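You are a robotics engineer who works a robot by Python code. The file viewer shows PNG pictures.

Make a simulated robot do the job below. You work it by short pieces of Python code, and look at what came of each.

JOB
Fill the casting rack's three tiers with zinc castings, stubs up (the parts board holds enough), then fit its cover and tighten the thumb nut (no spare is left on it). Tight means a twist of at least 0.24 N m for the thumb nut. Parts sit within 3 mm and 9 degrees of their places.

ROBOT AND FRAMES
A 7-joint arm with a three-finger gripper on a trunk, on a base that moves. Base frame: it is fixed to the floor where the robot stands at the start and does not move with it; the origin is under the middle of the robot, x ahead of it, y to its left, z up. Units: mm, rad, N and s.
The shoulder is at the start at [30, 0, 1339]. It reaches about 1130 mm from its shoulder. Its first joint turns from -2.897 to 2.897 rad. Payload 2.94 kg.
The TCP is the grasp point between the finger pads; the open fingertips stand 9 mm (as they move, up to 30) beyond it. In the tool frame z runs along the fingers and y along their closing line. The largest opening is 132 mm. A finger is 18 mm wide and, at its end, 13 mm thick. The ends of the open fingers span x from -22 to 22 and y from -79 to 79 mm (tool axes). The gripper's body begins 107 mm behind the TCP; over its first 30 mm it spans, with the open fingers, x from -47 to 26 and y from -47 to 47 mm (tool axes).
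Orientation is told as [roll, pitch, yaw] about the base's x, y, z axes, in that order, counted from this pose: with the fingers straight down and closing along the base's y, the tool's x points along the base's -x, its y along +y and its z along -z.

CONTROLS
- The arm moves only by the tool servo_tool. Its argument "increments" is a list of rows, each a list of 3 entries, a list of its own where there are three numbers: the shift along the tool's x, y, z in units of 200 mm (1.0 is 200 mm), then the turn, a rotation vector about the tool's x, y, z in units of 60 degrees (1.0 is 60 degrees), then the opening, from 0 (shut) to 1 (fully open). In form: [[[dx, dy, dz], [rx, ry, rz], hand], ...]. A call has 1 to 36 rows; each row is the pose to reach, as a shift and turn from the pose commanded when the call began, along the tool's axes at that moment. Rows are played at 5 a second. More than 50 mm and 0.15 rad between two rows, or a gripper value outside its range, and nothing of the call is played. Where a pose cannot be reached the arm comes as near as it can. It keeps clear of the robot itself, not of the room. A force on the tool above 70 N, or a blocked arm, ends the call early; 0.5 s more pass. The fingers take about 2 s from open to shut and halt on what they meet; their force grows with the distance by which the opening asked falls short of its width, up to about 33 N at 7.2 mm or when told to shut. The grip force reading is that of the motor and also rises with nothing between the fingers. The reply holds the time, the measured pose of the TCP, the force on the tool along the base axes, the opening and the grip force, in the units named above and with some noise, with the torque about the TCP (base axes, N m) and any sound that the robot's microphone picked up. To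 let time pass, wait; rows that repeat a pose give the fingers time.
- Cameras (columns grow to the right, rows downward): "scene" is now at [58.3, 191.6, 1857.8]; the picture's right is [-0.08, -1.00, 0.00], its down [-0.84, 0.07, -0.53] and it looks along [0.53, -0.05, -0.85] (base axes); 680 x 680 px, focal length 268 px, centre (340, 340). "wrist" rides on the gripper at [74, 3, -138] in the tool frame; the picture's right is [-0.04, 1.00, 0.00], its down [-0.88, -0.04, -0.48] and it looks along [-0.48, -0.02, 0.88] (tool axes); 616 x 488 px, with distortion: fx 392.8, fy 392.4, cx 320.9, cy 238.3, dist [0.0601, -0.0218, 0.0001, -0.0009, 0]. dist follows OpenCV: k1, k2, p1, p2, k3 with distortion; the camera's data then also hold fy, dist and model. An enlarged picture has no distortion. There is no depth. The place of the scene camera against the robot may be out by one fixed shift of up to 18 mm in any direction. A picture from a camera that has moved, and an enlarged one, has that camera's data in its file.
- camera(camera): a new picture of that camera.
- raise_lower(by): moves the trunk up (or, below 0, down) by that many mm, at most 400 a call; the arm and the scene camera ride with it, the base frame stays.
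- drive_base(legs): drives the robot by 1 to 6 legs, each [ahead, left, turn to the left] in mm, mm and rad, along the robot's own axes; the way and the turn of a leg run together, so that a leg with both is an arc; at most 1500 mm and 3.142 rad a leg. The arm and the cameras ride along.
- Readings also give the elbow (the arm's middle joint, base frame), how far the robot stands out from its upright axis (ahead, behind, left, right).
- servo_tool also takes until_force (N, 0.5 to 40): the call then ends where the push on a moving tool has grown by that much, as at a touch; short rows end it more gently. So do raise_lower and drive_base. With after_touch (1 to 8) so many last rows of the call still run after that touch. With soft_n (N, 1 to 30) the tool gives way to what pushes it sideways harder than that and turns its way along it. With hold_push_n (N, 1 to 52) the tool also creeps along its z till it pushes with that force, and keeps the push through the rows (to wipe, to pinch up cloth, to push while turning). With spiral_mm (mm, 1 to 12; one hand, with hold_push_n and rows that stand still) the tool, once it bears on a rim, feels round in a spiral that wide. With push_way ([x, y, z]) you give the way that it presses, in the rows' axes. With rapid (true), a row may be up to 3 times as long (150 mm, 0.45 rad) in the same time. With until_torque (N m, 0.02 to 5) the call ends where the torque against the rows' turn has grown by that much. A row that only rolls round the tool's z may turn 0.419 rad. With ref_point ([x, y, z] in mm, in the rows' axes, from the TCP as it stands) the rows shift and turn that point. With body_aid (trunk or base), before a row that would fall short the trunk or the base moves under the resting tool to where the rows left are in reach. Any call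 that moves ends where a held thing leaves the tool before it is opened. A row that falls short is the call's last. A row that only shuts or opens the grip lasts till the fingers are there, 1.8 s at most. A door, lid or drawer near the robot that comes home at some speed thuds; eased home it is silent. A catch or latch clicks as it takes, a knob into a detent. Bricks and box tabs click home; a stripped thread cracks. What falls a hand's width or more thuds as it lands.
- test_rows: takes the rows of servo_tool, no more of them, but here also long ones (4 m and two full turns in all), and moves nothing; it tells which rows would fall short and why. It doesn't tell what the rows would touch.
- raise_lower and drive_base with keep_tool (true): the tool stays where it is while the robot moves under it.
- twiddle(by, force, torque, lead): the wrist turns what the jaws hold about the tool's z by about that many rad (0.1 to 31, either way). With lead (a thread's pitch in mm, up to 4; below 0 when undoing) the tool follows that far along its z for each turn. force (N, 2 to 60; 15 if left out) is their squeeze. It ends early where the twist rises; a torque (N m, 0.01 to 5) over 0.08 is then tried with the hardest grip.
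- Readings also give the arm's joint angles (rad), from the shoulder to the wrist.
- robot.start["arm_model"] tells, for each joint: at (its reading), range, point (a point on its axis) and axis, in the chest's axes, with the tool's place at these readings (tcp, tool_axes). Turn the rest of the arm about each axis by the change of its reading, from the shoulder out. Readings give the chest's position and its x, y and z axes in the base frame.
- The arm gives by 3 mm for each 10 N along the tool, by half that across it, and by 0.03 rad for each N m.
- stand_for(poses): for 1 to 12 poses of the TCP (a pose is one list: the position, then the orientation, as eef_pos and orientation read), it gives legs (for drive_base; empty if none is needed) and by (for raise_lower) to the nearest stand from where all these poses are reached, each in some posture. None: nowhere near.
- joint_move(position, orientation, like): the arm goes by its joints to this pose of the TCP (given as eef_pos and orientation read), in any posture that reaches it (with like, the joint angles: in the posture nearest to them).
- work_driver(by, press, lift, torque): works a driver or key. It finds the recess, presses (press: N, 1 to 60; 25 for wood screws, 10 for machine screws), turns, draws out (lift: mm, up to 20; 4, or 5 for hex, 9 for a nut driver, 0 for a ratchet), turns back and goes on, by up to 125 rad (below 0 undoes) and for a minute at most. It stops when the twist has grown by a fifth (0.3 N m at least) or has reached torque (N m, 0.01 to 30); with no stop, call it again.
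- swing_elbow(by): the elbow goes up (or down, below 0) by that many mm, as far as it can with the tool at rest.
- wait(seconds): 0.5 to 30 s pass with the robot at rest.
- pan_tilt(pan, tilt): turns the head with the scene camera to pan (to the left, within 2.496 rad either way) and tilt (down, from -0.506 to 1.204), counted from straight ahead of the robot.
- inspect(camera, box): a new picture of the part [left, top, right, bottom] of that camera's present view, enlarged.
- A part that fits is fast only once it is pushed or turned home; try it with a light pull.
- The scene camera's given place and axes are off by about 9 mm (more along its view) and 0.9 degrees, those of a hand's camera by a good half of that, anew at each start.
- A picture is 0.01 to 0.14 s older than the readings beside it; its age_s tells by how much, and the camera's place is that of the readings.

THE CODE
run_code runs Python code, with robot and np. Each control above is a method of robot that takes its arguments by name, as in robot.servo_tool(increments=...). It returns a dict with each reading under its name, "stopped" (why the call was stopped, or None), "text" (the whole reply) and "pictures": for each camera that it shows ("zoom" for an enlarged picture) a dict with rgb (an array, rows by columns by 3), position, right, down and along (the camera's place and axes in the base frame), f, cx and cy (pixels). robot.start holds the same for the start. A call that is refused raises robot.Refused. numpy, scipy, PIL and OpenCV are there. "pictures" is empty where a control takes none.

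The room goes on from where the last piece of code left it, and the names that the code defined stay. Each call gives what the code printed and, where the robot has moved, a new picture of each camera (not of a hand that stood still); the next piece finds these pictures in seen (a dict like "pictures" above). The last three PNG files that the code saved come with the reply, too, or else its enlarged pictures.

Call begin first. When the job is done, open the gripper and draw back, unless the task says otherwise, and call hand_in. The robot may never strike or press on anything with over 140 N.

Request:
begin()

```text
The code runs in /workdir/runs/start0.
clock: 0.0
eef_pos: [177.0, 488.4, 1110.1]
orientation: [-0.001, 0.003, 0.0]
force: [0.2, 0.9, -0.4]
wrist_torque: [-0.02, 0.0, 0.02]
grip_width: 131.9
gripper_force: 0.0
joint angles: [-1.278, 0.182, 0.59, 1.738, 0.0, 0.628, 1.278]
elbow: [94.8, 216.6, 1692.7]
trunk travel left (down, up): [-402.0, 138.0]
robot x, y, heading: [1.3, 2.0, -0.0]
stands out: [270.0, 270.0, 577.0, 270.0]
chest position: [3.4, 5.9, 1338.2]
chest axes: [[1.0, 0.0, -0.0017], [0.0, 1.0, -0.0046], [0.0017, 0.0046, 1.0]]
head pan, tilt: [-0.082, 1.009]
at 0 s; pictures: scene, wrist
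```

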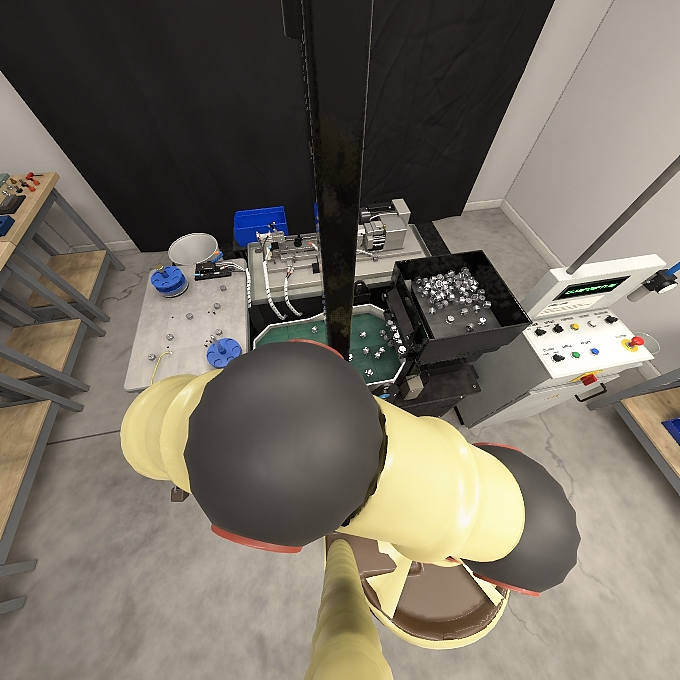

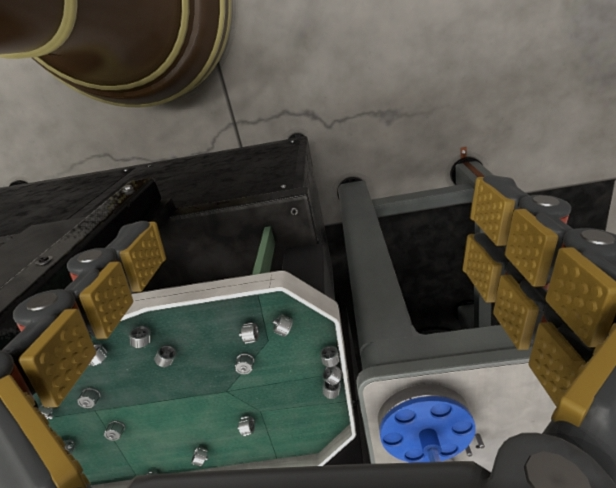

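```python
import json
print(robot.start.keys())
print(robot.start['arm_model'])
for k,v in robot.start['pictures'].items():
    print(k,{a:b for a,b in v.items() if a!='rgb'})
from PIL import Image
r=robot.inspect(camera='scene',box=[115,240,275,400])
Image.fromarray(r['pictures']['zoom']['rgb']).save('z1.png')
print({a:b for a,b in r['pictures']['zoom'].items() if a!='rgb'}, r['pictures']['zoom']['rgb'].shape)
r=robot.inspect(camera='scene',box=[140,255,200,315])
Image.fromarray(r['pictures']['zoom']['rgb']).save('z2.png')
r=robot.inspect(camera='wrist',box=[360,360,520,488])
Image.fromarray(r['pictures']['zoom']['rgb']).save('z3.png')
print(r['text'])
```

```text
dict_keys(['stopped', 'text', 'clock', 'eef_pos', 'orientation', 'force', 'wrist_torque', 'grip_width', 'gripper_force', 'joint angles', 'elbow', 'trunk travel left (down, up)', 'robot x, y, heading', 'stands out', 'chest position', 'chest axes', 'head pan, tilt', 'pictures', 'arm_model'])
{'at': [-1.2781, 0.18099, 0.59044, 1.73765, 0.0007, 0.62902, 1.27758], 'range': [[-2.86234, 2.86234], [-1.46608, 2.05949], [-0.45379, 1.65806], [0.03491, 2.56563], [-2.86234, 2.86234], [-2.00713, 2.00713], [-3.00197, 3.00197]], 'point': [[28.1, -5.4, -176.9], [27.8, -6.2, 1.1], [39.0, 31.3, 221.2], [92.4, 208.5, 353.5], [124.7, 315.8, 272.1], [173.0, 475.7, 46.5], [173.2, 476.3, -23.5]], 'axis': [[0.0017, 0.0046, -1.0], [-0.9575, 0.2885, -0.0002], [-0.9575, 0.2885, -0.0002], [-0.9575, 0.2885, -0.0002], [0.1719, 0.5698, -0.8036], [-0.9573, 0.289, 0.0001], [0.0023, 0.0082, -1.0]], 'slides': [False, False, False, False, False, False, False], 'tcp': [173.6, 477.9, -221.5], 'tool_axes': [[-1.0, -0.0001, -0.0023], [-0.0001, 1.0, 0.0082], [0.0023, 0.0082, -1.0]]}
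scene {'position': array([  58.3,  191.6, 1857.8]), 'right': array([-0.0815, -0.9967,  0.0047]), 'down': array([-0.8446,  0.0665, -0.5312]), 'along': array([ 0.5291, -0.0473, -0.8472]), 'f': 268.4, 'cx': 340.0, 'cy': 340.0, 'age_s': 0.089}
wrist {'position': array([ 104.2,  491.3, 1247.4]), 'right': array([ 4.250e-02,  9.991e-01, -1.000e-04]), 'down': array([ 0.8799, -0.0374,  0.4736]), 'along': array([ 0.4732, -0.0201, -0.8807]), 'f': 392.8, 'cx': 320.9, 'cy': 238.3, 'fy': 392.4, 'dist': array([ 0.0601, -0.0218,  0.0001, -0.0009,  0.    ]), 'model': 'radial', 'age_s': 0.068}
{'position': array([  58.3,  191.6, 1857.8]), 'right': array([-0.0815, -0.9967,  0.0047]), 'down': array([-0.8446,  0.0665, -0.5312]), 'along': array([ 0.5291, -0.0473, -0.8472]), 'f': 1140.6, 'cx': 956.2, 'cy': 425.0, 'age_s': 0.089} (680, 680, 3)
3.89 times; it has an f, cx and cy of its own
at 0 s; pictures: z1.png, z2.png, z3.png
```

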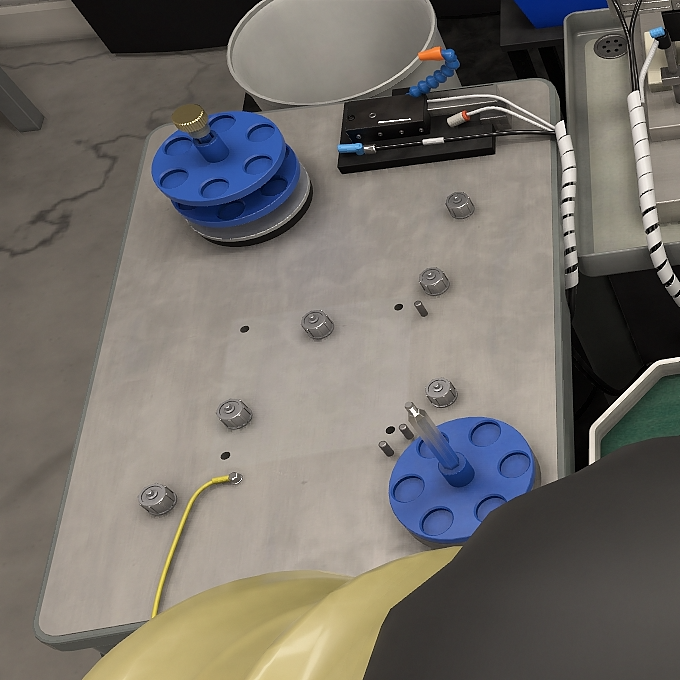

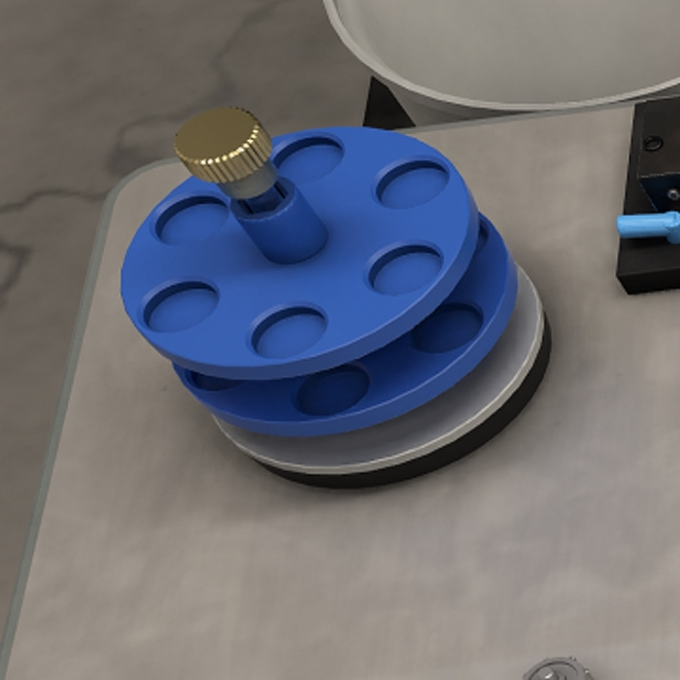

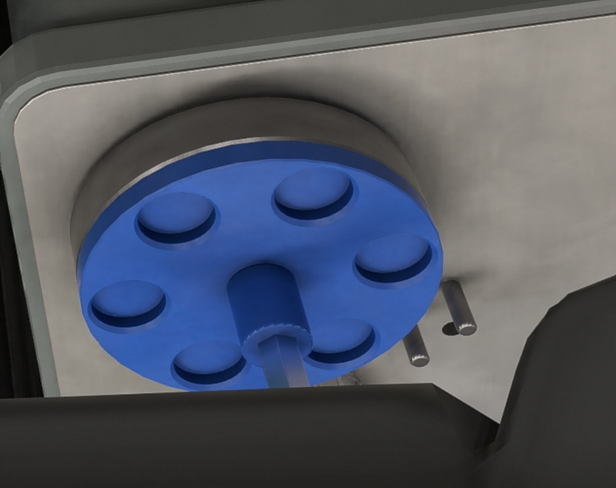

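```python
def zoom(cam,box,name):
    r=robot.inspect(camera=cam,box=box)
    p=r['pictures']['zoom']
    Image.fromarray(p['rgb']).save(name)
    return p
z=zoom('scene',[240,250,440,450],'z1.png')
z=zoom('wrist',[20,260,370,488],'z2.png')
z=zoom('scene',[220,0,560,340],'z3.png')
```

```text
at 0 s; pictures: z1.png, z2.png, z3.png
```

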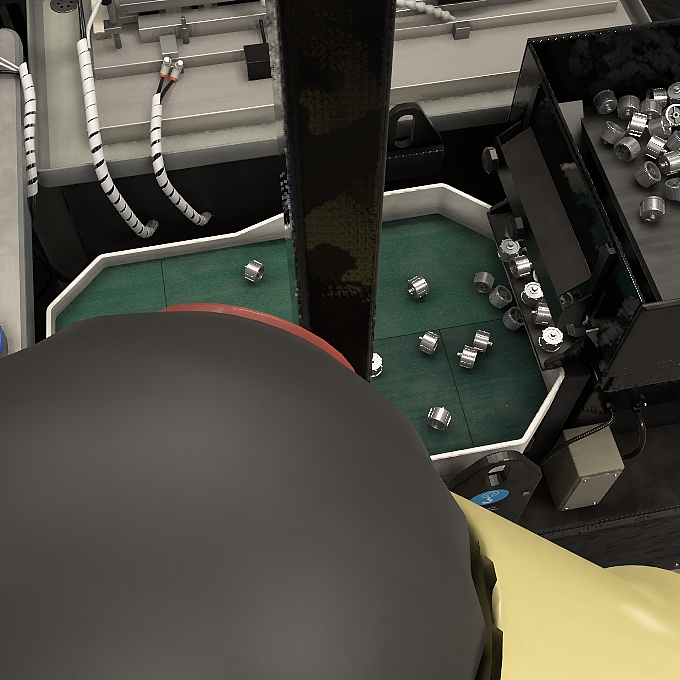

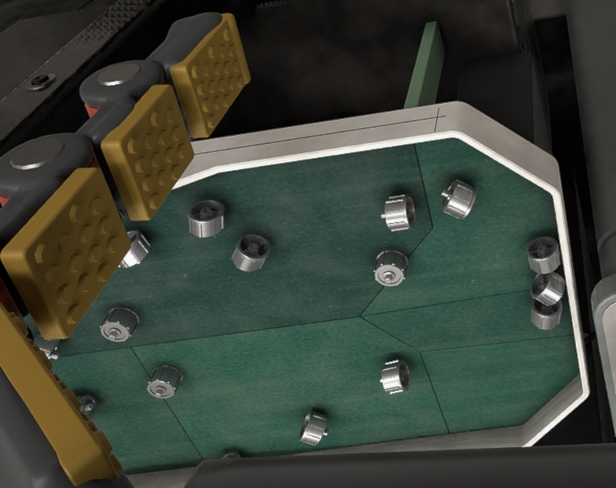

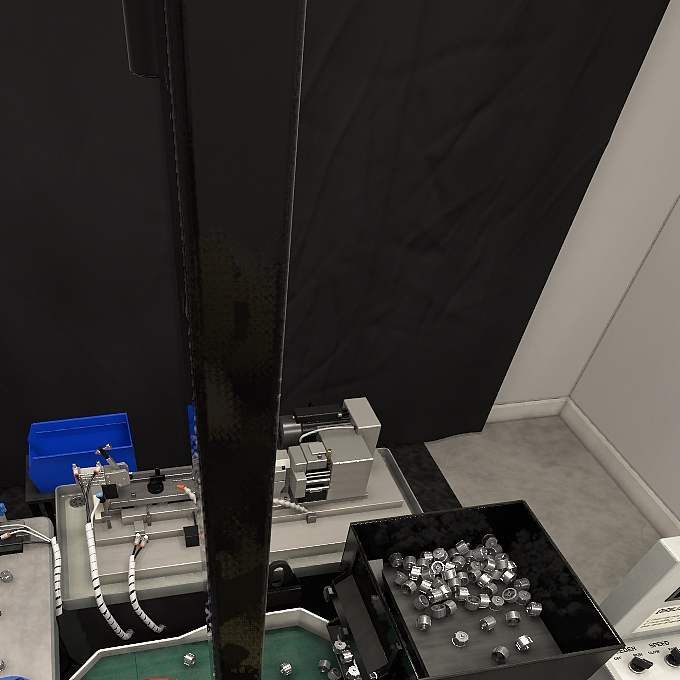

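```python
r=robot.pan_tilt(pan=0.0,tilt=0.1); print(r['text'])
p=robot.camera(camera='scene')['pictures']['scene']; Image.fromarray(p['rgb']).save('z1.png'); S_up=p
r=robot.pan_tilt(pan=1.3,tilt=0.9)
p=robot.camera(camera='scene')['pictures']['scene']; Image.fromarray(p['rgb']).save('z2.png')
r=robot.pan_tilt(pan=-1.4,tilt=0.9)
p=robot.camera(camera='scene')['pictures']['scene']; Image.fromarray(p['rgb']).save('z3.png')
r=robot.pan_tilt(pan=0.3,tilt=1.0); print(r['text'])
```

```text
clock: 1.6
eef_pos: [177.1, 488.7, 1110.3]
orientation: [-0.001, 0.003, 0.0]
force: [0.8, 0.3, -0.9]
wrist_torque: [0.0, -0.01, 0.0]
grip_width: 131.9
gripper_force: 0.0
joint angles: [-1.278, 0.182, 0.59, 1.737, 0.002, 0.632, 1.276]
elbow: [97.3, 215.4, 1689.4]
trunk travel left (down, up): [-402.0, 138.0]
robot x, y, heading: [1.3, 2.0, -0.0]
stands out: [270.0, 270.0, 577.0, 270.0]
chest position: [3.4, 5.9, 1338.2]
chest axes: [[1.0, 0.0, -0.0017], [0.0, 1.0, -0.0046], [0.0017, 0.0046, 1.0]]
head pan, tilt: [0.0, 0.101]
clock: 8.4
eef_pos: [177.1, 488.7, 1110.4]
orientation: [-0.001, 0.003, 0.0]
force: [0.0, 0.2, 0.1]
wrist_torque: [0.02, -0.01, -0.01]
grip_width: 131.9
gripper_force: 0.0
joint angles: [-1.278, 0.182, 0.59, 1.737, 0.002, 0.632, 1.276]
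elbow: [96.5, 215.4, 1691.6]
trunk travel left (down, up): [-402.0, 138.0]
robot x, y, heading: [1.3, 2.0, -0.0]
stands out: [270.0, 270.0, 577.0, 270.0]
chest position: [3.4, 5.9, 1338.2]
chest axes: [[1.0, 0.0, -0.0017], [0.0, 1.0, -0.0046], [0.0017, 0.0046, 1.0]]
head pan, tilt: [0.3, 1.002]
at 8 s; pictures: scene, wrist, z1.png, z2.png, z3.png
```

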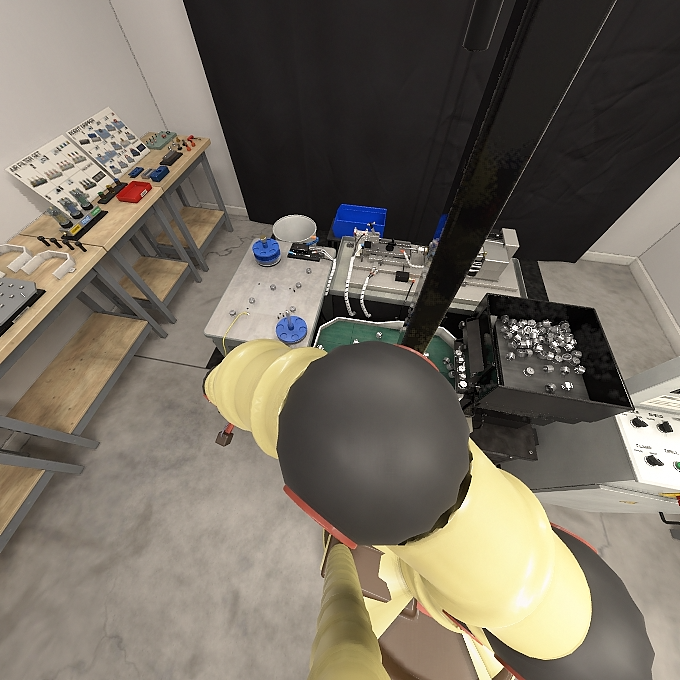

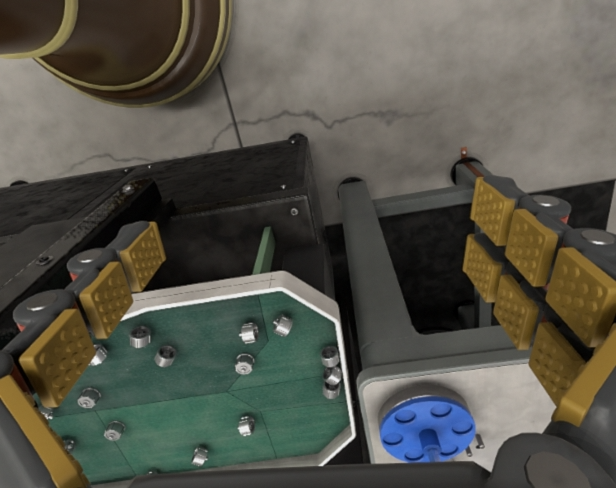

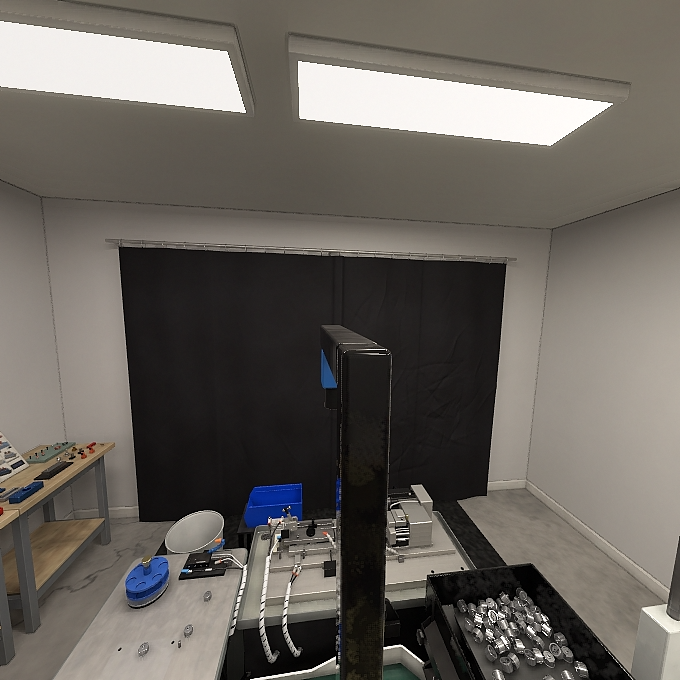

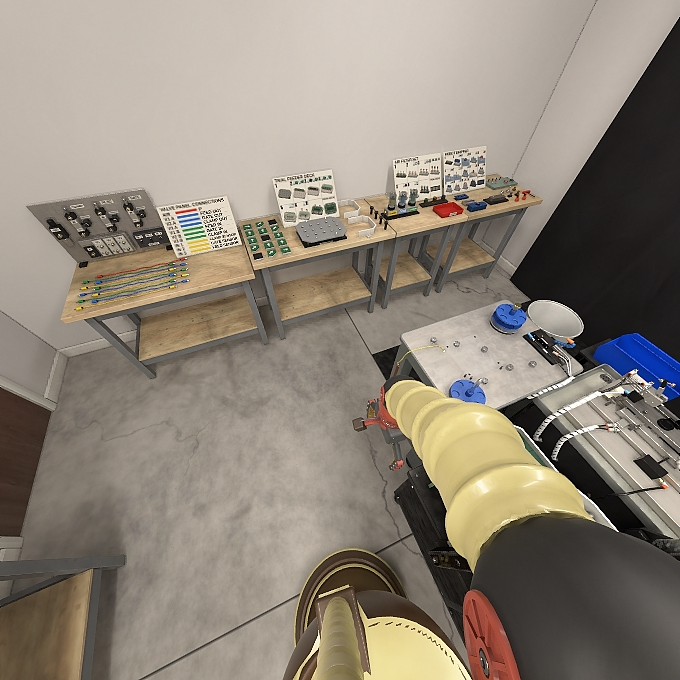

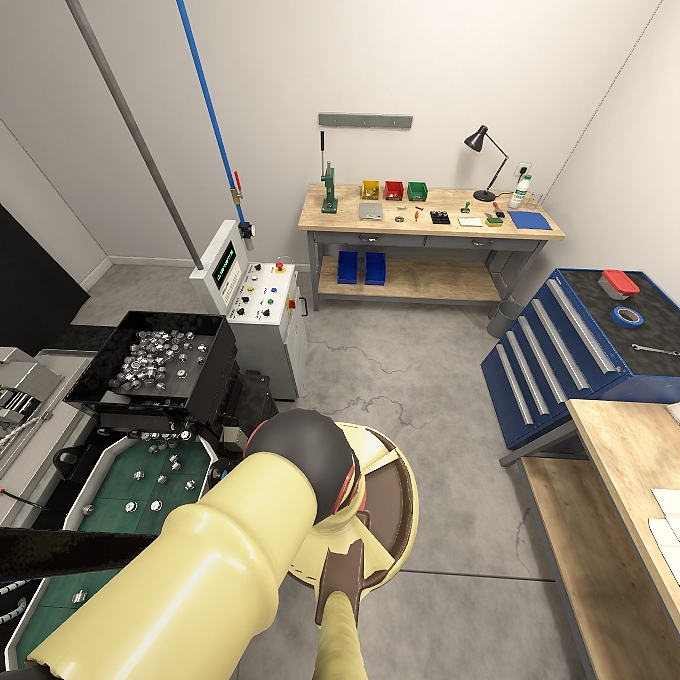

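```python
import cv2
from scipy.spatial.transform import Rotation as Rot
def camR(p): return np.array([p['right'],p['down'],p['along']],float).T
def ray(p,u,v):
    fy=p.get('fy',p['f'])
    if 'dist' in p and p['dist'] is not None:
        K=np.array([[p['f'],0,p['cx']],[0,fy,p['cy']],[0,0,1]])
        xy=cv2.undistortPoints(np.array([[[u,v]]],float),K,np.array(p['dist'],float))[0,0]
    else: xy=np.array([(u-p['cx'])/p['f'],(v-p['cy'])/fy])
    d=camR(p)@np.array([xy[0],xy[1],1.]); return np.array(p['position'],float),d/np.linalg.norm(d)
def onz(p,u,v,z):
    o,d=ray(p,u,v); return o+d*(z-o[2])/d[2]
def tri(obs):
    A=np.zeros((3,3));b=np.zeros(3);rs=[]
    for p,u,v in obs:
        o,d=ray(p,u,v);M=np.eye(3)-np.outer(d,d);A+=M;b+=M@o;rs.append((M,o))
    X=np.linalg.solve(A,b); return X,[round(float(np.linalg.norm(M@(X-o))),2) for M,o in rs]
def proj(p,X):
    X=np.atleast_2d(np.array(X,float)); c=(X-np.array(p['position']))@camR(p)
    x=c[:,0]/c[:,2];y=c[:,1]/c[:,2]
    if 'dist' in p and p['dist'] is not None:
        k1,k2,p1,p2,k3=p['dist'];r2=x*x+y*y;s=1+k1*r2+k2*r2*r2+k3*r2**3
        x,y=x*s+2*p1*x*y+p2*(r2+2*x*x), y*s+p1*(r2+2*y*y)+2*p2*x*y
    return np.stack([p['f']*x+p['cx'],p.get('fy',p['f'])*y+p['cy']],1)
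np.set_printoptions(precision=2,suppress=True,linewidth=160)
S0=robot.start['pictures']['scene'];W0=robot.start['pictures']['wrist']
# rack hub top: scene zoom (456,467)/4.25+[115,240]; wrist zoom (277,340)/3.85+[360,360]
print('hub',tri([(S0,115+456/4.25,240+467/4.25),(W0,360+277/3.85,360+340/3.85)]))
print('pin',tri([(S0,115+383/4.25,240+444/4.25),(W0,360+466/3.85,360+327/3.85)]))
print('board corner',tri([(S0,240+100/3.4,250+255/3.4),(W0,322,465)]))
print('casting',tri([(S0,240+254/3.4,250+271/3.4),(W0,152,476)]))
print({a:b for a,b in S_up.items() if a!='rgb'})
S1=seen['scene'];print({a:b for a,b in S1.items() if a!='rgb'})
for nm,p,pts in [('S0',S0,[(302,10),(372,10),(322,320),(351,330)]),('Sup',S_up,[(341,360),(392,360),(341,670),(381,670)]),('S1',S1,[(520,10),(610,10),(402,340),(422,350)])]:
    for u,v in pts:
        o,d=ray(p,u,v); print(nm,u,v,o,d, np.degrees(np.arctan2(d[1],d[0])))
```

```text
hub (array([659.8 , 632.27, 877.75]), [1.64, 1.64])
pin (array([721.  , 729.99, 833.13]), [3.86, 3.86])
board corner (array([837.43, 464.78, 788.19]), [2.75, 2.75])
casting (array([702.14, 228.54, 895.22]), [20.57, 20.57])
{'position': array([  96. ,  199.1, 1959.4]), 'right': array([ 0., -1.,  0.]), 'down': array([-0.1 , -0.  , -0.99]), 'along': array([ 0.99,  0.  , -0.1 ]), 'f': 268.4, 'cx': 340.0, 'cy': 340.0, 'age_s': 0.073}
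{'position': array([  55.4,  224.2, 1858.3]), 'right': array([ 0.3 , -0.95,  0.  ]), 'down': array([-0.81, -0.25, -0.54]), 'along': array([ 0.51,  0.16, -0.84]), 'f': 268.4, 'cx': 340.0, 'cy': 340.0, 'age_s': 0.068}
S0 302 10 [  58.3  191.6 1857.8] [ 0.99  0.01 -0.12] 0.4372248082270303
S0 372 10 [  58.3  191.6 1857.8] [ 0.98 -0.16 -0.12] -9.041562250021554
S0 322 320 [  58.3  191.6 1857.8] [ 0.59  0.01 -0.8 ] 1.3985486582406326
S0 351 330 [  58.3  191.6 1857.8] [ 0.56 -0.09 -0.83] -9.23754859896219
Sup 341 360 [  96.   199.1 1959.4] [ 0.98 -0.   -0.18] -0.23656978184563843
Sup 392 360 [  96.   199.1 1959.4] [ 0.97 -0.19 -0.17] -11.122311142770066
Sup 341 670 [  96.   199.1 1959.4] [ 0.55 -0.01 -0.84] -0.6266168834569236
Sup 381 670 [  96.   199.1 1959.4] [ 0.55 -0.1  -0.83] -10.33807782407499
S1 520 10 [  55.4  224.2 1858.3] [ 0.99 -0.1  -0.11] -5.851878118186197
S1 610 10 [  55.4  224.2 1858.3] [ 0.96 -0.26 -0.1 ] -15.352962864879151
S1 402 340 [  55.4  224.2 1858.3] [ 0.57 -0.06 -0.82] -6.346040765130903
S1 422 350 [  55.4  224.2 1858.3] [ 0.55 -0.14 -0.82] -14.2046082839172
at 8 s; pictures: none, as the robot has not moved
```

```python
for nm,(u,v) in dict(box1=(298,137),box0=(18,183),leg1=(351,183),leg2=(467,163),thing=(464,151)).items():
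    print(nm,onz(W0,u,v,0))
for nm,(u,v) in dict(boxtop=(308,190),boxtop2=(160,213)).items():
    print(nm,[onz(W0,u,v,z) for z in (200,300,400,500)])
print('table corner',onz(W0,362,372,810))
for u,v in [(36,640),(145,130),(555,80),(570,480)]:
    print(onz(S0,115+u/4.25,240+v/4.25,810))
for u,v in [(285,277),(335,305),(352,435),(322,462),(135,305)]:
    print('board',onz(W0,u,v,790))
for u,v in [(100,255),(440,186),(500,212),(560,375),(522,442)]:
    print('boardS',onz(S0,240+u/3.4,250+v/3.4,790))
print('stand',onz(S0,115+250/4.25,240+195/4.25,815))
print(robot.stand_for(poses=[[660,632,880,0,0,0],[1050,950,880,0,0,0],[650,200,790,0,0,0]]))
```

```text
box1 [408.46 406.15   0.  ]
box0 [ 527.41 -515.71    0.  ]
leg1 [568.49 572.47   0.  ]
leg2 [517.31 948.03   0.  ]
thing [477.22 933.09  -0.  ]
boxtop [array([509.81, 437.46, 200.  ]), array([471.09, 442.6 , 300.  ]), array([432.36, 447.74, 400.  ]), array([393.63, 452.88, 500.  ])]
boxtop2 [array([563.92,   5.28, 200.  ]), array([520.02,  51.68, 300.  ]), array([476.13,  98.09, 400.  ]), array([432.24, 144.49, 500.  ])]
table corner [574.88 534.5  810.  ]
[ 538.25 1039.12  810.  ]
[1241.74 1138.28  810.  ]
[1296.45  622.76  810.  ]
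[676.59 543.18 810.  ]
board [409.11 428.25 790.  ]
board [460.83 496.66 790.  ]
board [749.17 519.36 790.  ]
board [822.88 463.02 790.  ]
board [447.16 210.27 790.  ]
boardS [837.86 466.93 790.  ]
boardS [925.96 -35.57 790.  ]
boardS [ 870.03 -117.15  790.  ]
boardS [ 595.18 -148.85  790.  ]
boardS [504.81 -80.9  790.  ]
stand [1110.72  972.48  815.  ]
{'stopped': None, 'text': 'legs: [[225.0, 750.0, 0.0]]\nby: -200.0', 'legs': [[225.0, 750.0, 0.0]], 'by': -200.0, 'pictures': {}}
at 8 s; pictures: scene, wrist
```

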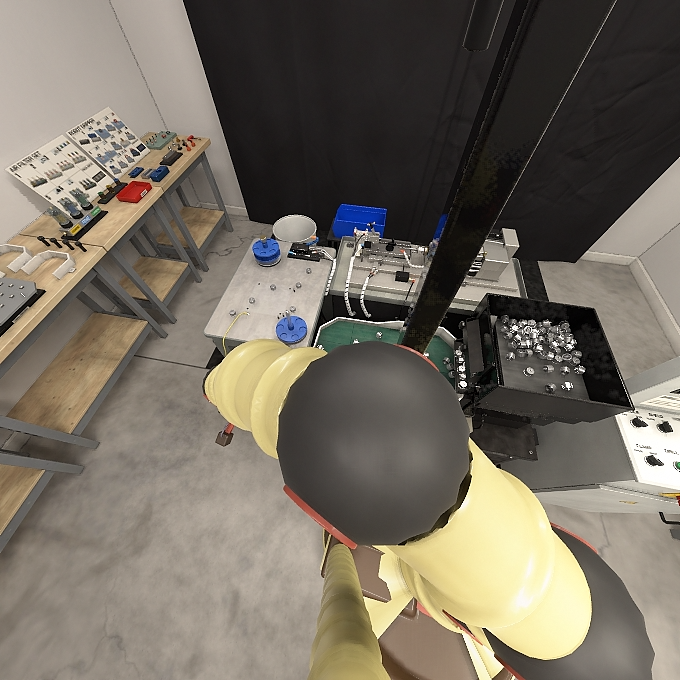

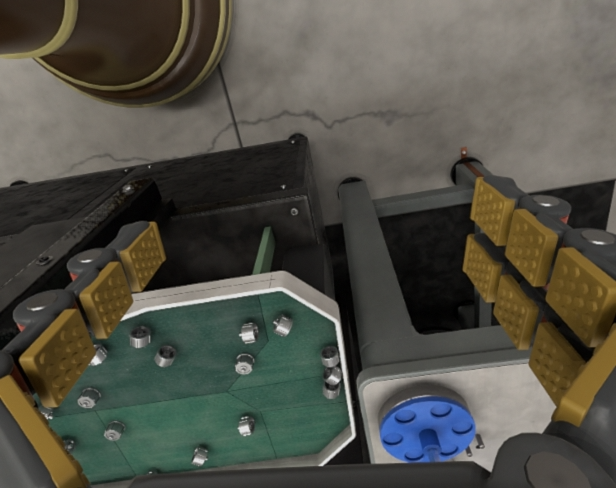

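```python
r=robot.drive_base(legs=[[0,660,0],[150,0,0]]); print(r['text'])
r=robot.pan_tilt(pan=-0.3,tilt=1.05)
R0=np.diag([-1.,1,-1])
def RfromO(o): return Rot.from_euler('xyz',o).as_matrix()@R0
def OfromR(R): return Rot.from_matrix(R@R0).as_euler('xyz')
```

```text
clock: 15.1
eef_pos: [329.7, 1144.8, 1110.0]
orientation: [-0.001, 0.004, 0.0]
force: [-0.3, -0.3, -0.1]
wrist_torque: [0.03, 0.02, 0.04]
grip_width: 131.9
gripper_force: 0.0
joint angles: [-1.276, 0.182, 0.59, 1.737, 0.003, 0.632, 1.274]
elbow: [250.0, 870.0, 1689.7]
trunk travel left (down, up): [-402.0, 138.0]
robot x, y, heading: [152.6, 661.0, 0.004]
stands out: [270.0, 272.0, 577.0, 270.0]
chest position: [154.3, 663.0, 1337.9]
chest axes: [[1.0, 0.0003, -0.0022], [-0.0003, 1.0, -0.0047], [0.0022, 0.0047, 1.0]]
head pan, tilt: [0.302, 1.002]
at 17 s; pictures: scene, wrist
```

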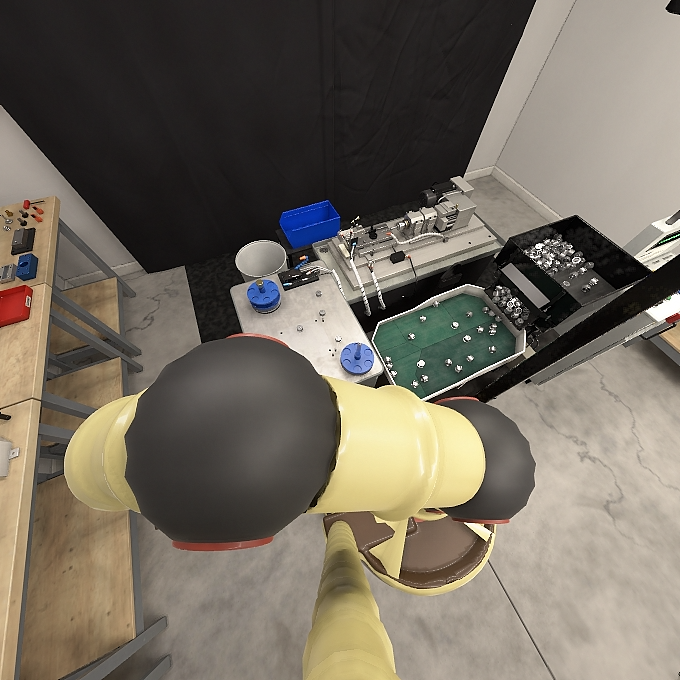

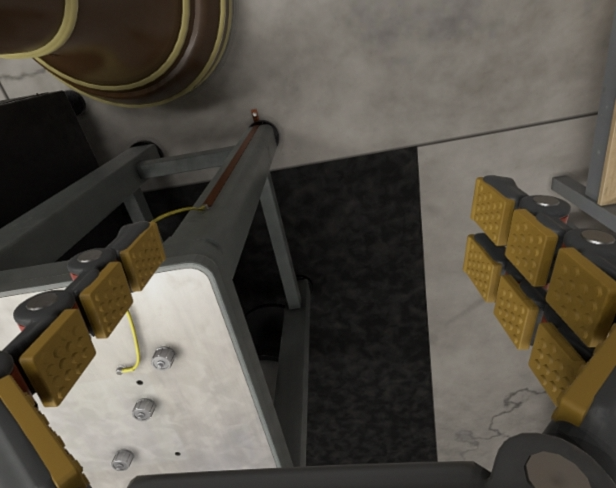

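```python
S2=seen['scene'];W2=seen['wrist']
Zb=zoom('scene',[365,260,535,430],'z1.png')
Zb1=zoom('scene',[370,305,470,405],'z2.png')
Zb2=zoom('scene',[430,280,530,380],'z3.png')
```

```text
at 17 s; pictures: z1.png, z2.png, z3.png
```

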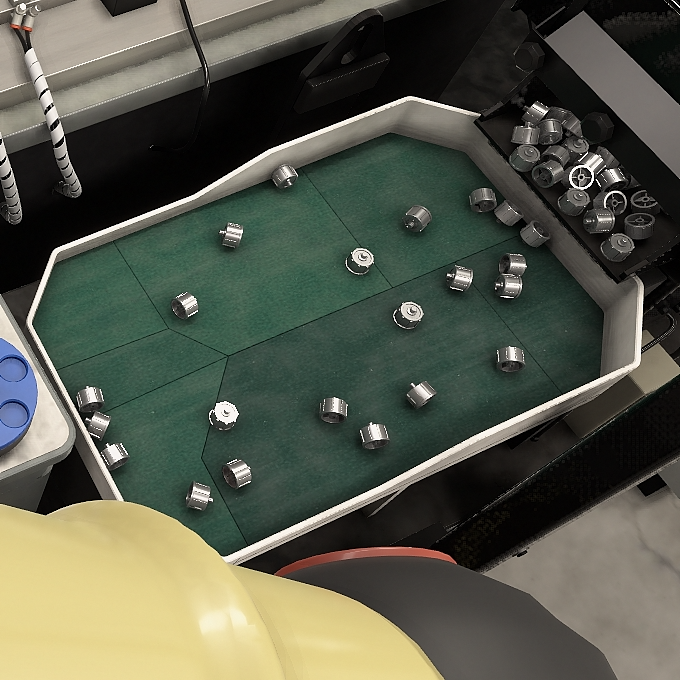

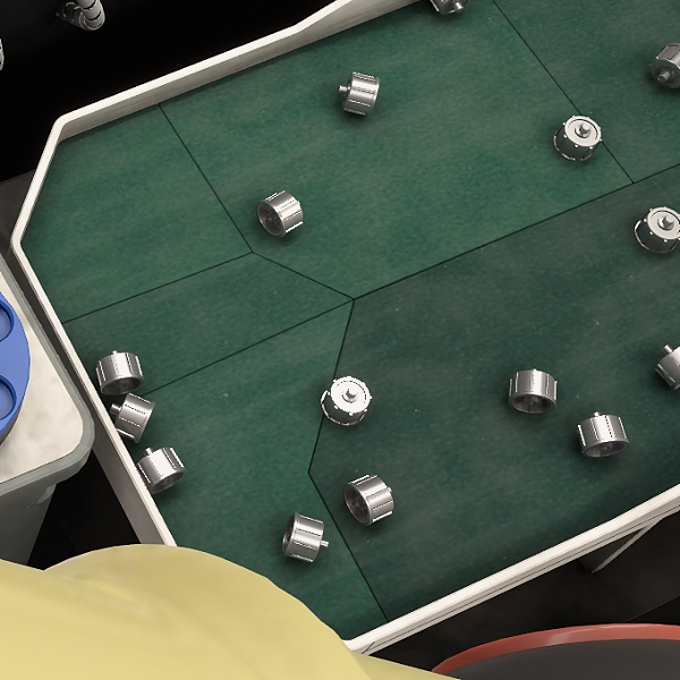

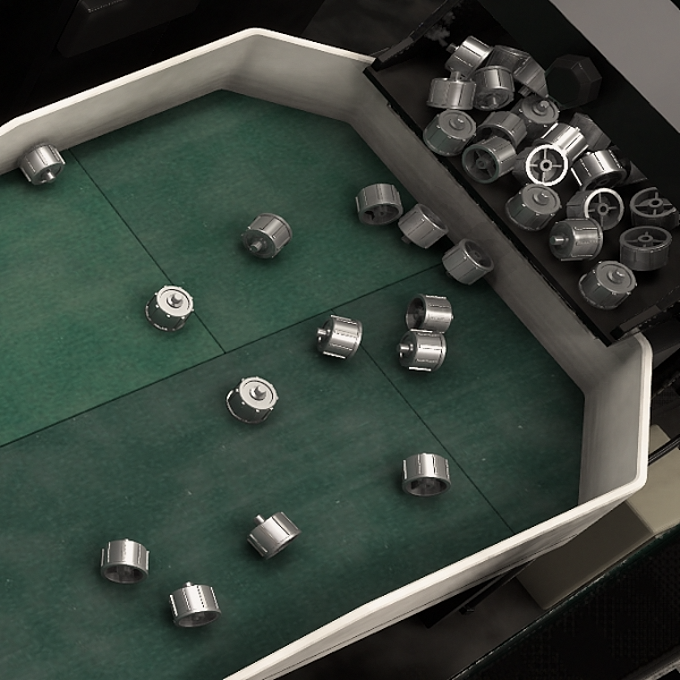

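```python
import pickle
ST={'hand':1.0,'last':None}
LOG=[]
def upd(r):
    if 'eef_pos' in r: ST['last']=r
    return r
def pose():
    r=ST['last']; return np.array(r['eef_pos'],float),RfromO(r['orientation'])
def brief(r=None):
    r=r or ST['last']
    return f"t{r['clock']} p{r['eef_pos']} o{r['orientation']} F{r['force']} T{r['wrist_torque']} w{r['grip_width']} gf{r['gripper_force']} stop={r['stopped']}"
def extra(r):
    ks=('clock','eef_pos','orientation','force:','wrist_torque','grip_width','gripper_force','joint angles','elbow','trunk travel','robot x','stands out','chest ','head pan')
    return [l for l in r['text'].split('\n') if not l.startswith(ks)]
def refresh(t=0.5): return upd(robot.wait(seconds=t))
def mkrows(p0,Ra,wps,hand,step=35,rstep=0.12,ease=True):
    # wps: list of (p,R)
    rows=[];pc,Rc=p0,Ra
    for (p1,R1) in wps:
        d=p1-pc; rv=Rot.from_matrix(Rc.T@R1).as_rotvec()
        k=max(np.linalg.norm(d)/step,np.linalg.norm(rv)/rstep)
        n=max(1,int(np.ceil(k)))
        if ease and k>1.5:
            n=int(np.ceil(k))+2
            w=np.ones(n);w[0]=w[-1]=0.35;w[1]=w[-2]=min(0.75,w[1]);s=np.cumsum(w)/w.sum()
        else: s=np.arange(1,n+1)/n
        for t in s:
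            p=pc+d*t;R=Rc@Rot.from_rotvec(rv*t).as_matrix()
            rows.append((p,R))
        pc,Rc=p1,R1
    return rows
def torows(p0,Ra,poses,hand):
    return [[list(map(float,Ra.T@(p-p0)/200)),list(map(float,Rot.from_matrix(Ra.T@R).as_rotvec()/(np.pi/3))),float(hand)] for p,R in poses]
def play(poses,hand=None,hold=0,**kw):
    if hand is not None: ST['hand']=hand
    poses=list(poses)+[poses[-1]]*hold
    p0,Ra=pose()
    while poses:
        chunk=poses[:36];poses=poses[36:]
        r=upd(robot.servo_tool(increments=torows(p0,Ra,chunk,ST['hand']),**kw))
        ex=extra(r)
        if ex: print('  !',ex)
        if r['stopped']: print('  STOPPED',r['stopped']); break
        p0,Ra=chunk[-1]
    return r
def test(wps):
    p0,Ra=pose()
    ps=mkrows(p0,Ra,wps,ST['hand'],step=100,rstep=0.3,ease=False)
    return robot.test_rows(increments=torows(p0,Ra,ps[:36],ST['hand']))['text']
def go(p=None,R=None,hand=None,step=35,rstep=0.12,fix=0,hold=0,**kw):
    p0,Ra=pose()
    p=p0 if p is None else np.array(p,float); R=Ra if R is None else R
    r=play(mkrows(p0,Ra,[(p,R)],hand,step,rstep),hand,hold=hold,**kw)
    for i in range(fix):
        if r['stopped']: break
        p0,Ra=pose()
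        if np.linalg.norm(p0-p)<0.3 and Rot.from_matrix(Ra.T@R).magnitude()<0.003: break
        r=play([(p,R)],hold=1)
    return r
def grip(h,n=1):
    ST['hand']=h
    r=upd(robot.servo_tool(increments=[[[0,0,0],[0,0,0],float(h)]]*n))
    ex=extra(r)
    if ex: print('  !',ex)
    return r
def Ryaw(y): return RfromO([0,0,y])
def snap(name=None,cam='wrist'):
    r=robot.camera(camera=cam); p=r['pictures'][cam]
    p['tcp'],p['R']=pose()
    if name: Image.fromarray(p['rgb']).save(name)
    return p
refresh()
print(robot.camera(camera='wrist')['text'])
print('nut',tri([(S0,115+189/4.25,240+116/4.25),(S2,260,281),(S1,262,239)]))
print(test([(np.array([640,900,1110.]),Ryaw(0))]))
r=go([640,900,1110],Ryaw(0),fix=1);print(r['text'])
```

```text
taken
nut (array([1023.51,  916.66, 1013.65]), [5.54, 2.34, 7.6])
every row is in reach
  ! ["joints allow a turn about the tool's z of: [2.443, -3.491]"]
  ! ["joints allow a turn about the tool's z of: [2.443, -3.491]"]
clock: 21.4
eef_pos: [640.0, 899.1, 1110.6]
orientation: [-0.001, 0.003, 0.0]
force: [0.3, 0.8, 0.7]
wrist_torque: [-0.02, 0.04, -0.01]
grip_width: 131.9
gripper_force: 0.1
joint angles: [-0.485, 0.201, 0.585, 1.707, 0.0, 0.646, 0.485]
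elbow: [385.8, 767.4, 1687.7]
joints allow a turn about the tool's z of: [2.443, -3.491]
trunk travel left (down, up): [-402.0, 138.0]
robot x, y, heading: [152.4, 661.1, 0.004]
stands out: [556.0, 272.0, 332.0, 270.0]
chest position: [156.4, 660.1, 1338.3]
chest axes: [[1.0, 0.0005, -0.004], [-0.0005, 1.0, -0.0028], [0.004, 0.0028, 1.0]]
head pan, tilt: [-0.302, 1.049]
at 21 s; pictures: scene, wrist
```

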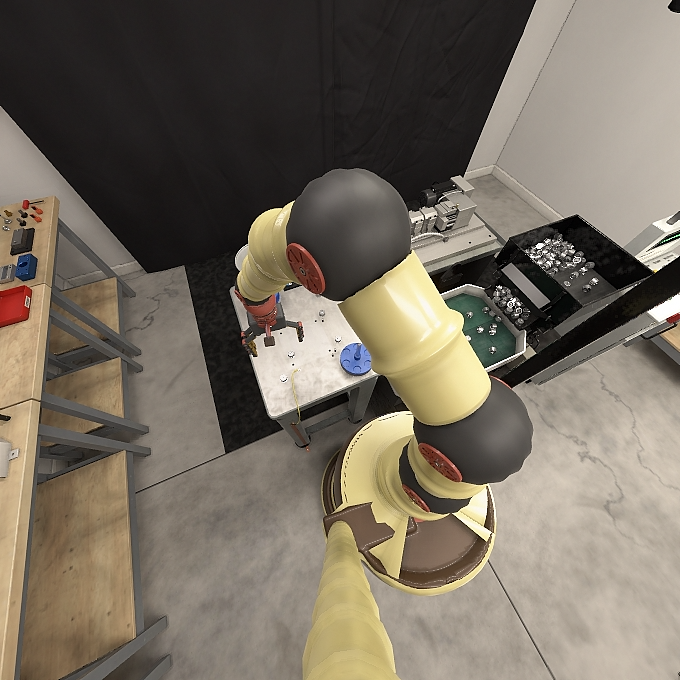

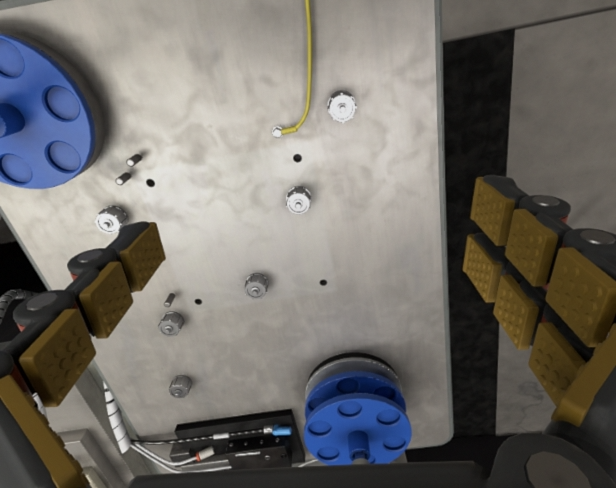

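```python
def extra(r):
    ks=('clock','eef_pos','orientation','force:','wrist_torque','grip_width','gripper_force','joint angles','elbow','trunk travel','robot x','stands out','chest ','head pan','joints allow')
    return [l for l in r['text'].split('\n') if not l.startswith(ks)]
FG={}
FG[1.0]=snap()
for h in (0.6,0.35,0.22,0.0):
    r=grip(h,2); print(h,brief(r)); FG[h]=snap()
im=np.concatenate([np.concatenate([FG[0.6]['rgb'],FG[0.35]['rgb']],1),np.concatenate([FG[0.22]['rgb'],FG[0.0]['rgb']],1)],0)
Image.fromarray(im).save('z1.png')
z=zoom('scene',[225,290,315,380],'z2.png')
r=grip(0.3,2);print(brief(r))
```

```text
! ['mean force: [0.24, 0.21, 0.14]']
0.6 t23.2 p[639.5, 900.6, 1110.7] o[-0.002, -0.003, 0.0] F[-0.3, 0.2, -0.4] T[-0.02, -0.01, 0.01] w79.1 gf0.1 stop=None
  ! ['mean force: [-0.1, -0.08, 0.0]']
0.35 t24.6 p[640.9, 900.3, 1109.8] o[-0.002, -0.003, 0.0] F[0.5, 0.4, -0.3] T[0.03, -0.01, 0.0] w45.9 gf0.0 stop=None
  ! ['mean force: [-0.05, -0.08, 0.06]']
0.22 t25.6 p[641.3, 900.1, 1109.7] o[-0.004, -0.001, 0.0] F[-0.3, -0.4, 0.3] T[-0.01, -0.02, 0.03] w29.4 gf0.0 stop=None
  ! ['mean force: [0.1, -0.09, 0.07]']
0.0 t26.8 p[640.9, 900.1, 1109.9] o[0.004, 0.001, 0.0] F[0.2, -0.5, -0.1] T[0.01, 0.02, -0.01] w0.0 gf25.6 stop=None
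  ! ['mean force: [-0.01, 0.01, -0.27]']
t28.2 p[641.1, 899.6, 1111.3] o[0.004, 0.003, 0.0] F[0.4, -0.1, -0.4] T[0.01, 0.01, -0.04] w39.9 gf0.1 stop=None
at 28 s; pictures: scene, wrist, z1.png, z2.png
```

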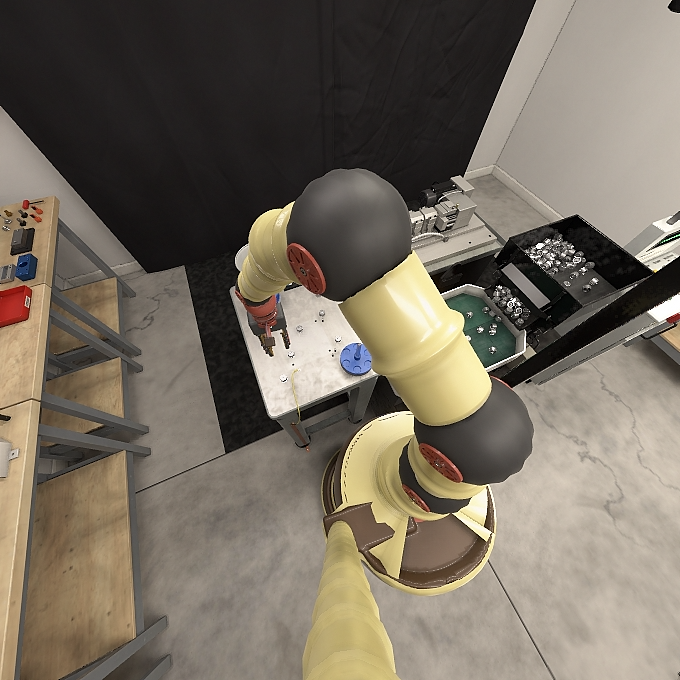

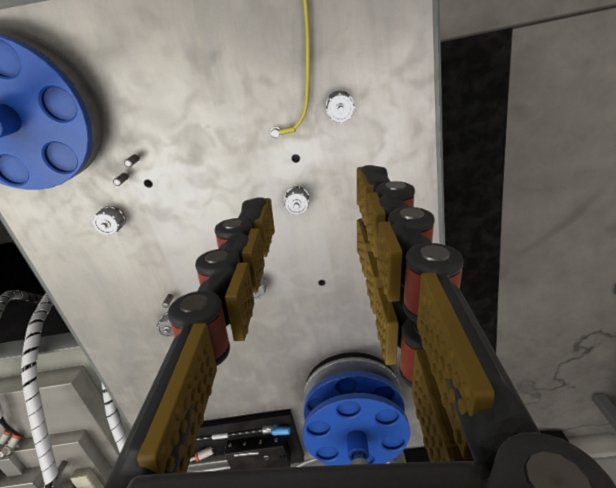

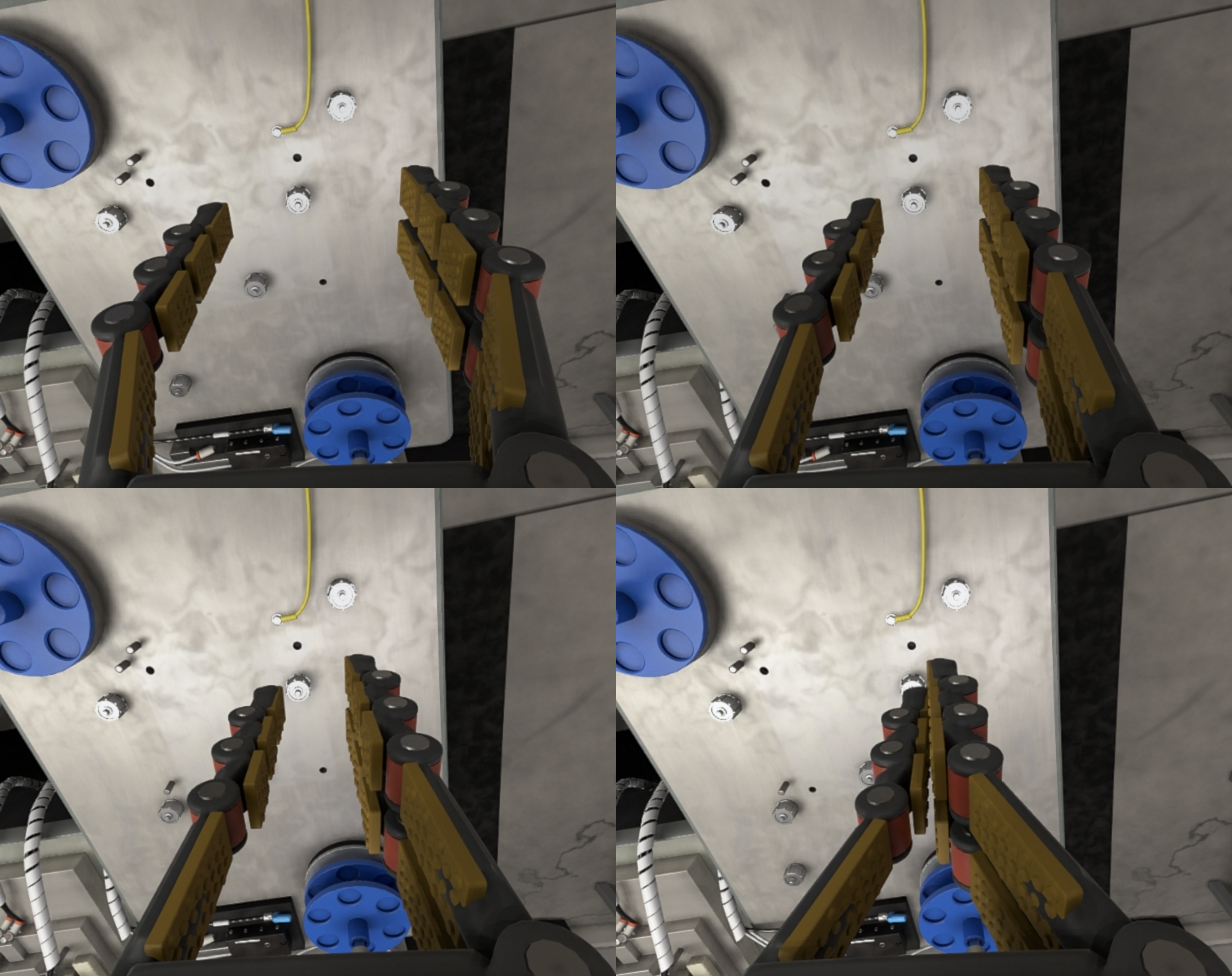

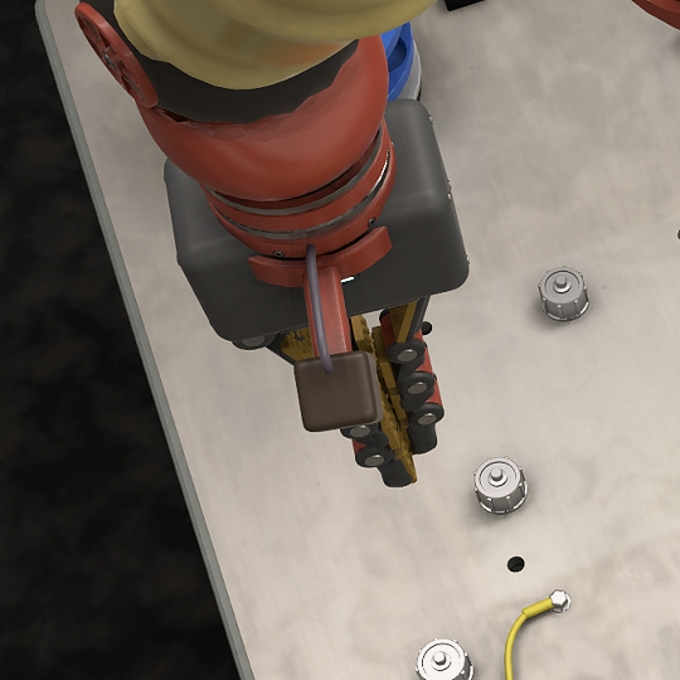

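```python
def dark_blob(p,uv,rad=9):
    g=cv2.cvtColor(p['rgb'],cv2.COLOR_RGB2GRAY).astype(float)
    u,v=int(round(uv[0])),int(round(uv[1]))
    if u-rad<0 or v-rad<0 or u+rad>=g.shape[1] or v+rad>=g.shape[0]: return None
    w=g[v-rad:v+rad+1,u-rad:u+rad+1]
    bg=np.median(w);mn=w.min()
    if bg-mn<50: return None
    m=np.clip((bg*0.8-w)/(bg*0.8-mn),0,1)
    yy,xx=np.mgrid[-rad:rad+1,-rad:rad+1]
    return np.array([u+(m*xx).sum()/m.sum(),v+(m*yy).sum()/m.sum()])
for h in FG: print(h,FG[h]['position'],FG[h]['along']*1000,dark_blob(FG[h],(297,158)),dark_blob(FG[h],(150,183),6),dark_blob(FG[h],(323,282)))
for i in range(10):
    r=upd(robot.servo_tool(increments=[[[0,0,0],[0,0,0],0.3]])) if i<6 else refresh()
    p=r['pictures'].get('wrist') or snap()
    print(r['eef_pos'],r['orientation'],r['joint angles'],dark_blob(p,(296,158)),dark_blob(p,(322,282)),p['position'],list(r['pictures']))
```

```text
1.0 [ 568.1  903.7 1247.9] [ 472.6  -22.  -881. ] [296.97 157.78] [150.07 182.51] [322.85 282.15]
0.6 [ 566.3  902.8 1248.4] [ 476.5  -21.3 -878.9] [296.72 157.44] [149.63 182.19] [322.54 281.5 ]
0.35 [ 567.5  902.7 1247.2] [ 476.2  -22.6 -879. ] [296.49 157.91] [149.23 182.58] [322.35 282.19]
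0.22 [ 568.2  902.7 1247.5] [ 475.3  -23.4 -879.5] [296.79 157.37] [149.68 181.99] [322.64 281.7 ]
0.0 [ 567.3  902.5 1247.5] [ 476.1  -16.9 -879.3] [295.07 157.41] [147.65 182.42] None
[641.1, 899.7, 1111.3] [0.004, 0.003, 0.0] [-0.485, 0.199, 0.586, 1.71, 0.005, 0.639, 0.48] [295.32 158.13] [321.37 282.26] [ 567.   902.7 1247. ] []
[641.1, 899.7, 1111.3] [0.004, 0.003, 0.0] [-0.485, 0.199, 0.586, 1.71, 0.005, 0.639, 0.48] [295.31 158.13] [321.36 282.25] [ 567.   902.7 1247. ] []
[641.1, 899.7, 1111.3] [0.004, 0.003, 0.0] [-0.485, 0.199, 0.586, 1.71, 0.005, 0.639, 0.48] [295.31 158.13] [321.37 282.26] [ 567.   902.7 1247. ] []
[641.1, 899.7, 1111.3] [0.004, 0.003, 0.0] [-0.485, 0.199, 0.586, 1.71, 0.005, 0.639, 0.48] [295.31 158.14] [321.37 282.27] [ 567.   902.7 1247. ] []
[641.1, 899.7, 1111.3] [0.004, 0.003, 0.0] [-0.485, 0.199, 0.586, 1.71, 0.005, 0.639, 0.48] [295.31 158.12] [321.36 282.25] [ 567.   902.7 1247. ] []
[641.1, 899.7, 1111.3] [0.004, 0.003, 0.0] [-0.485, 0.199, 0.586, 1.71, 0.005, 0.639, 0.48] [295.31 158.13] [321.37 282.26] [ 567.   902.7 1247. ] []
[641.1, 899.7, 1111.3] [0.004, 0.003, 0.0] [-0.485, 0.199, 0.586, 1.71, 0.005, 0.639, 0.48] [295.31 158.13] [321.37 282.25] [ 567.   902.7 1247. ] []
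[641.1, 899.7, 1111.3] [0.004, 0.003, 0.0] [-0.485, 0.199, 0.586, 1.71, 0.005, 0.639, 0.48] [295.31 158.12] [321.37 282.25] [ 567.   902.7 1247. ] []
[641.1, 899.7, 1111.3] [0.004, 0.003, 0.0] [-0.485, 0.199, 0.586, 1.71, 0.005, 0.639, 0.48] [295.32 158.13] [321.36 282.25] [ 567.   902.7 1247. ] []
[641.1, 899.7, 1111.3] [0.004, 0.003, 0.0] [-0.485, 0.199, 0.586, 1.71, 0.005, 0.639, 0.48] [295.31 158.12] [321.37 282.26] [ 567.   902.7 1247. ] []
at 32 s; pictures: scene, wrist
```

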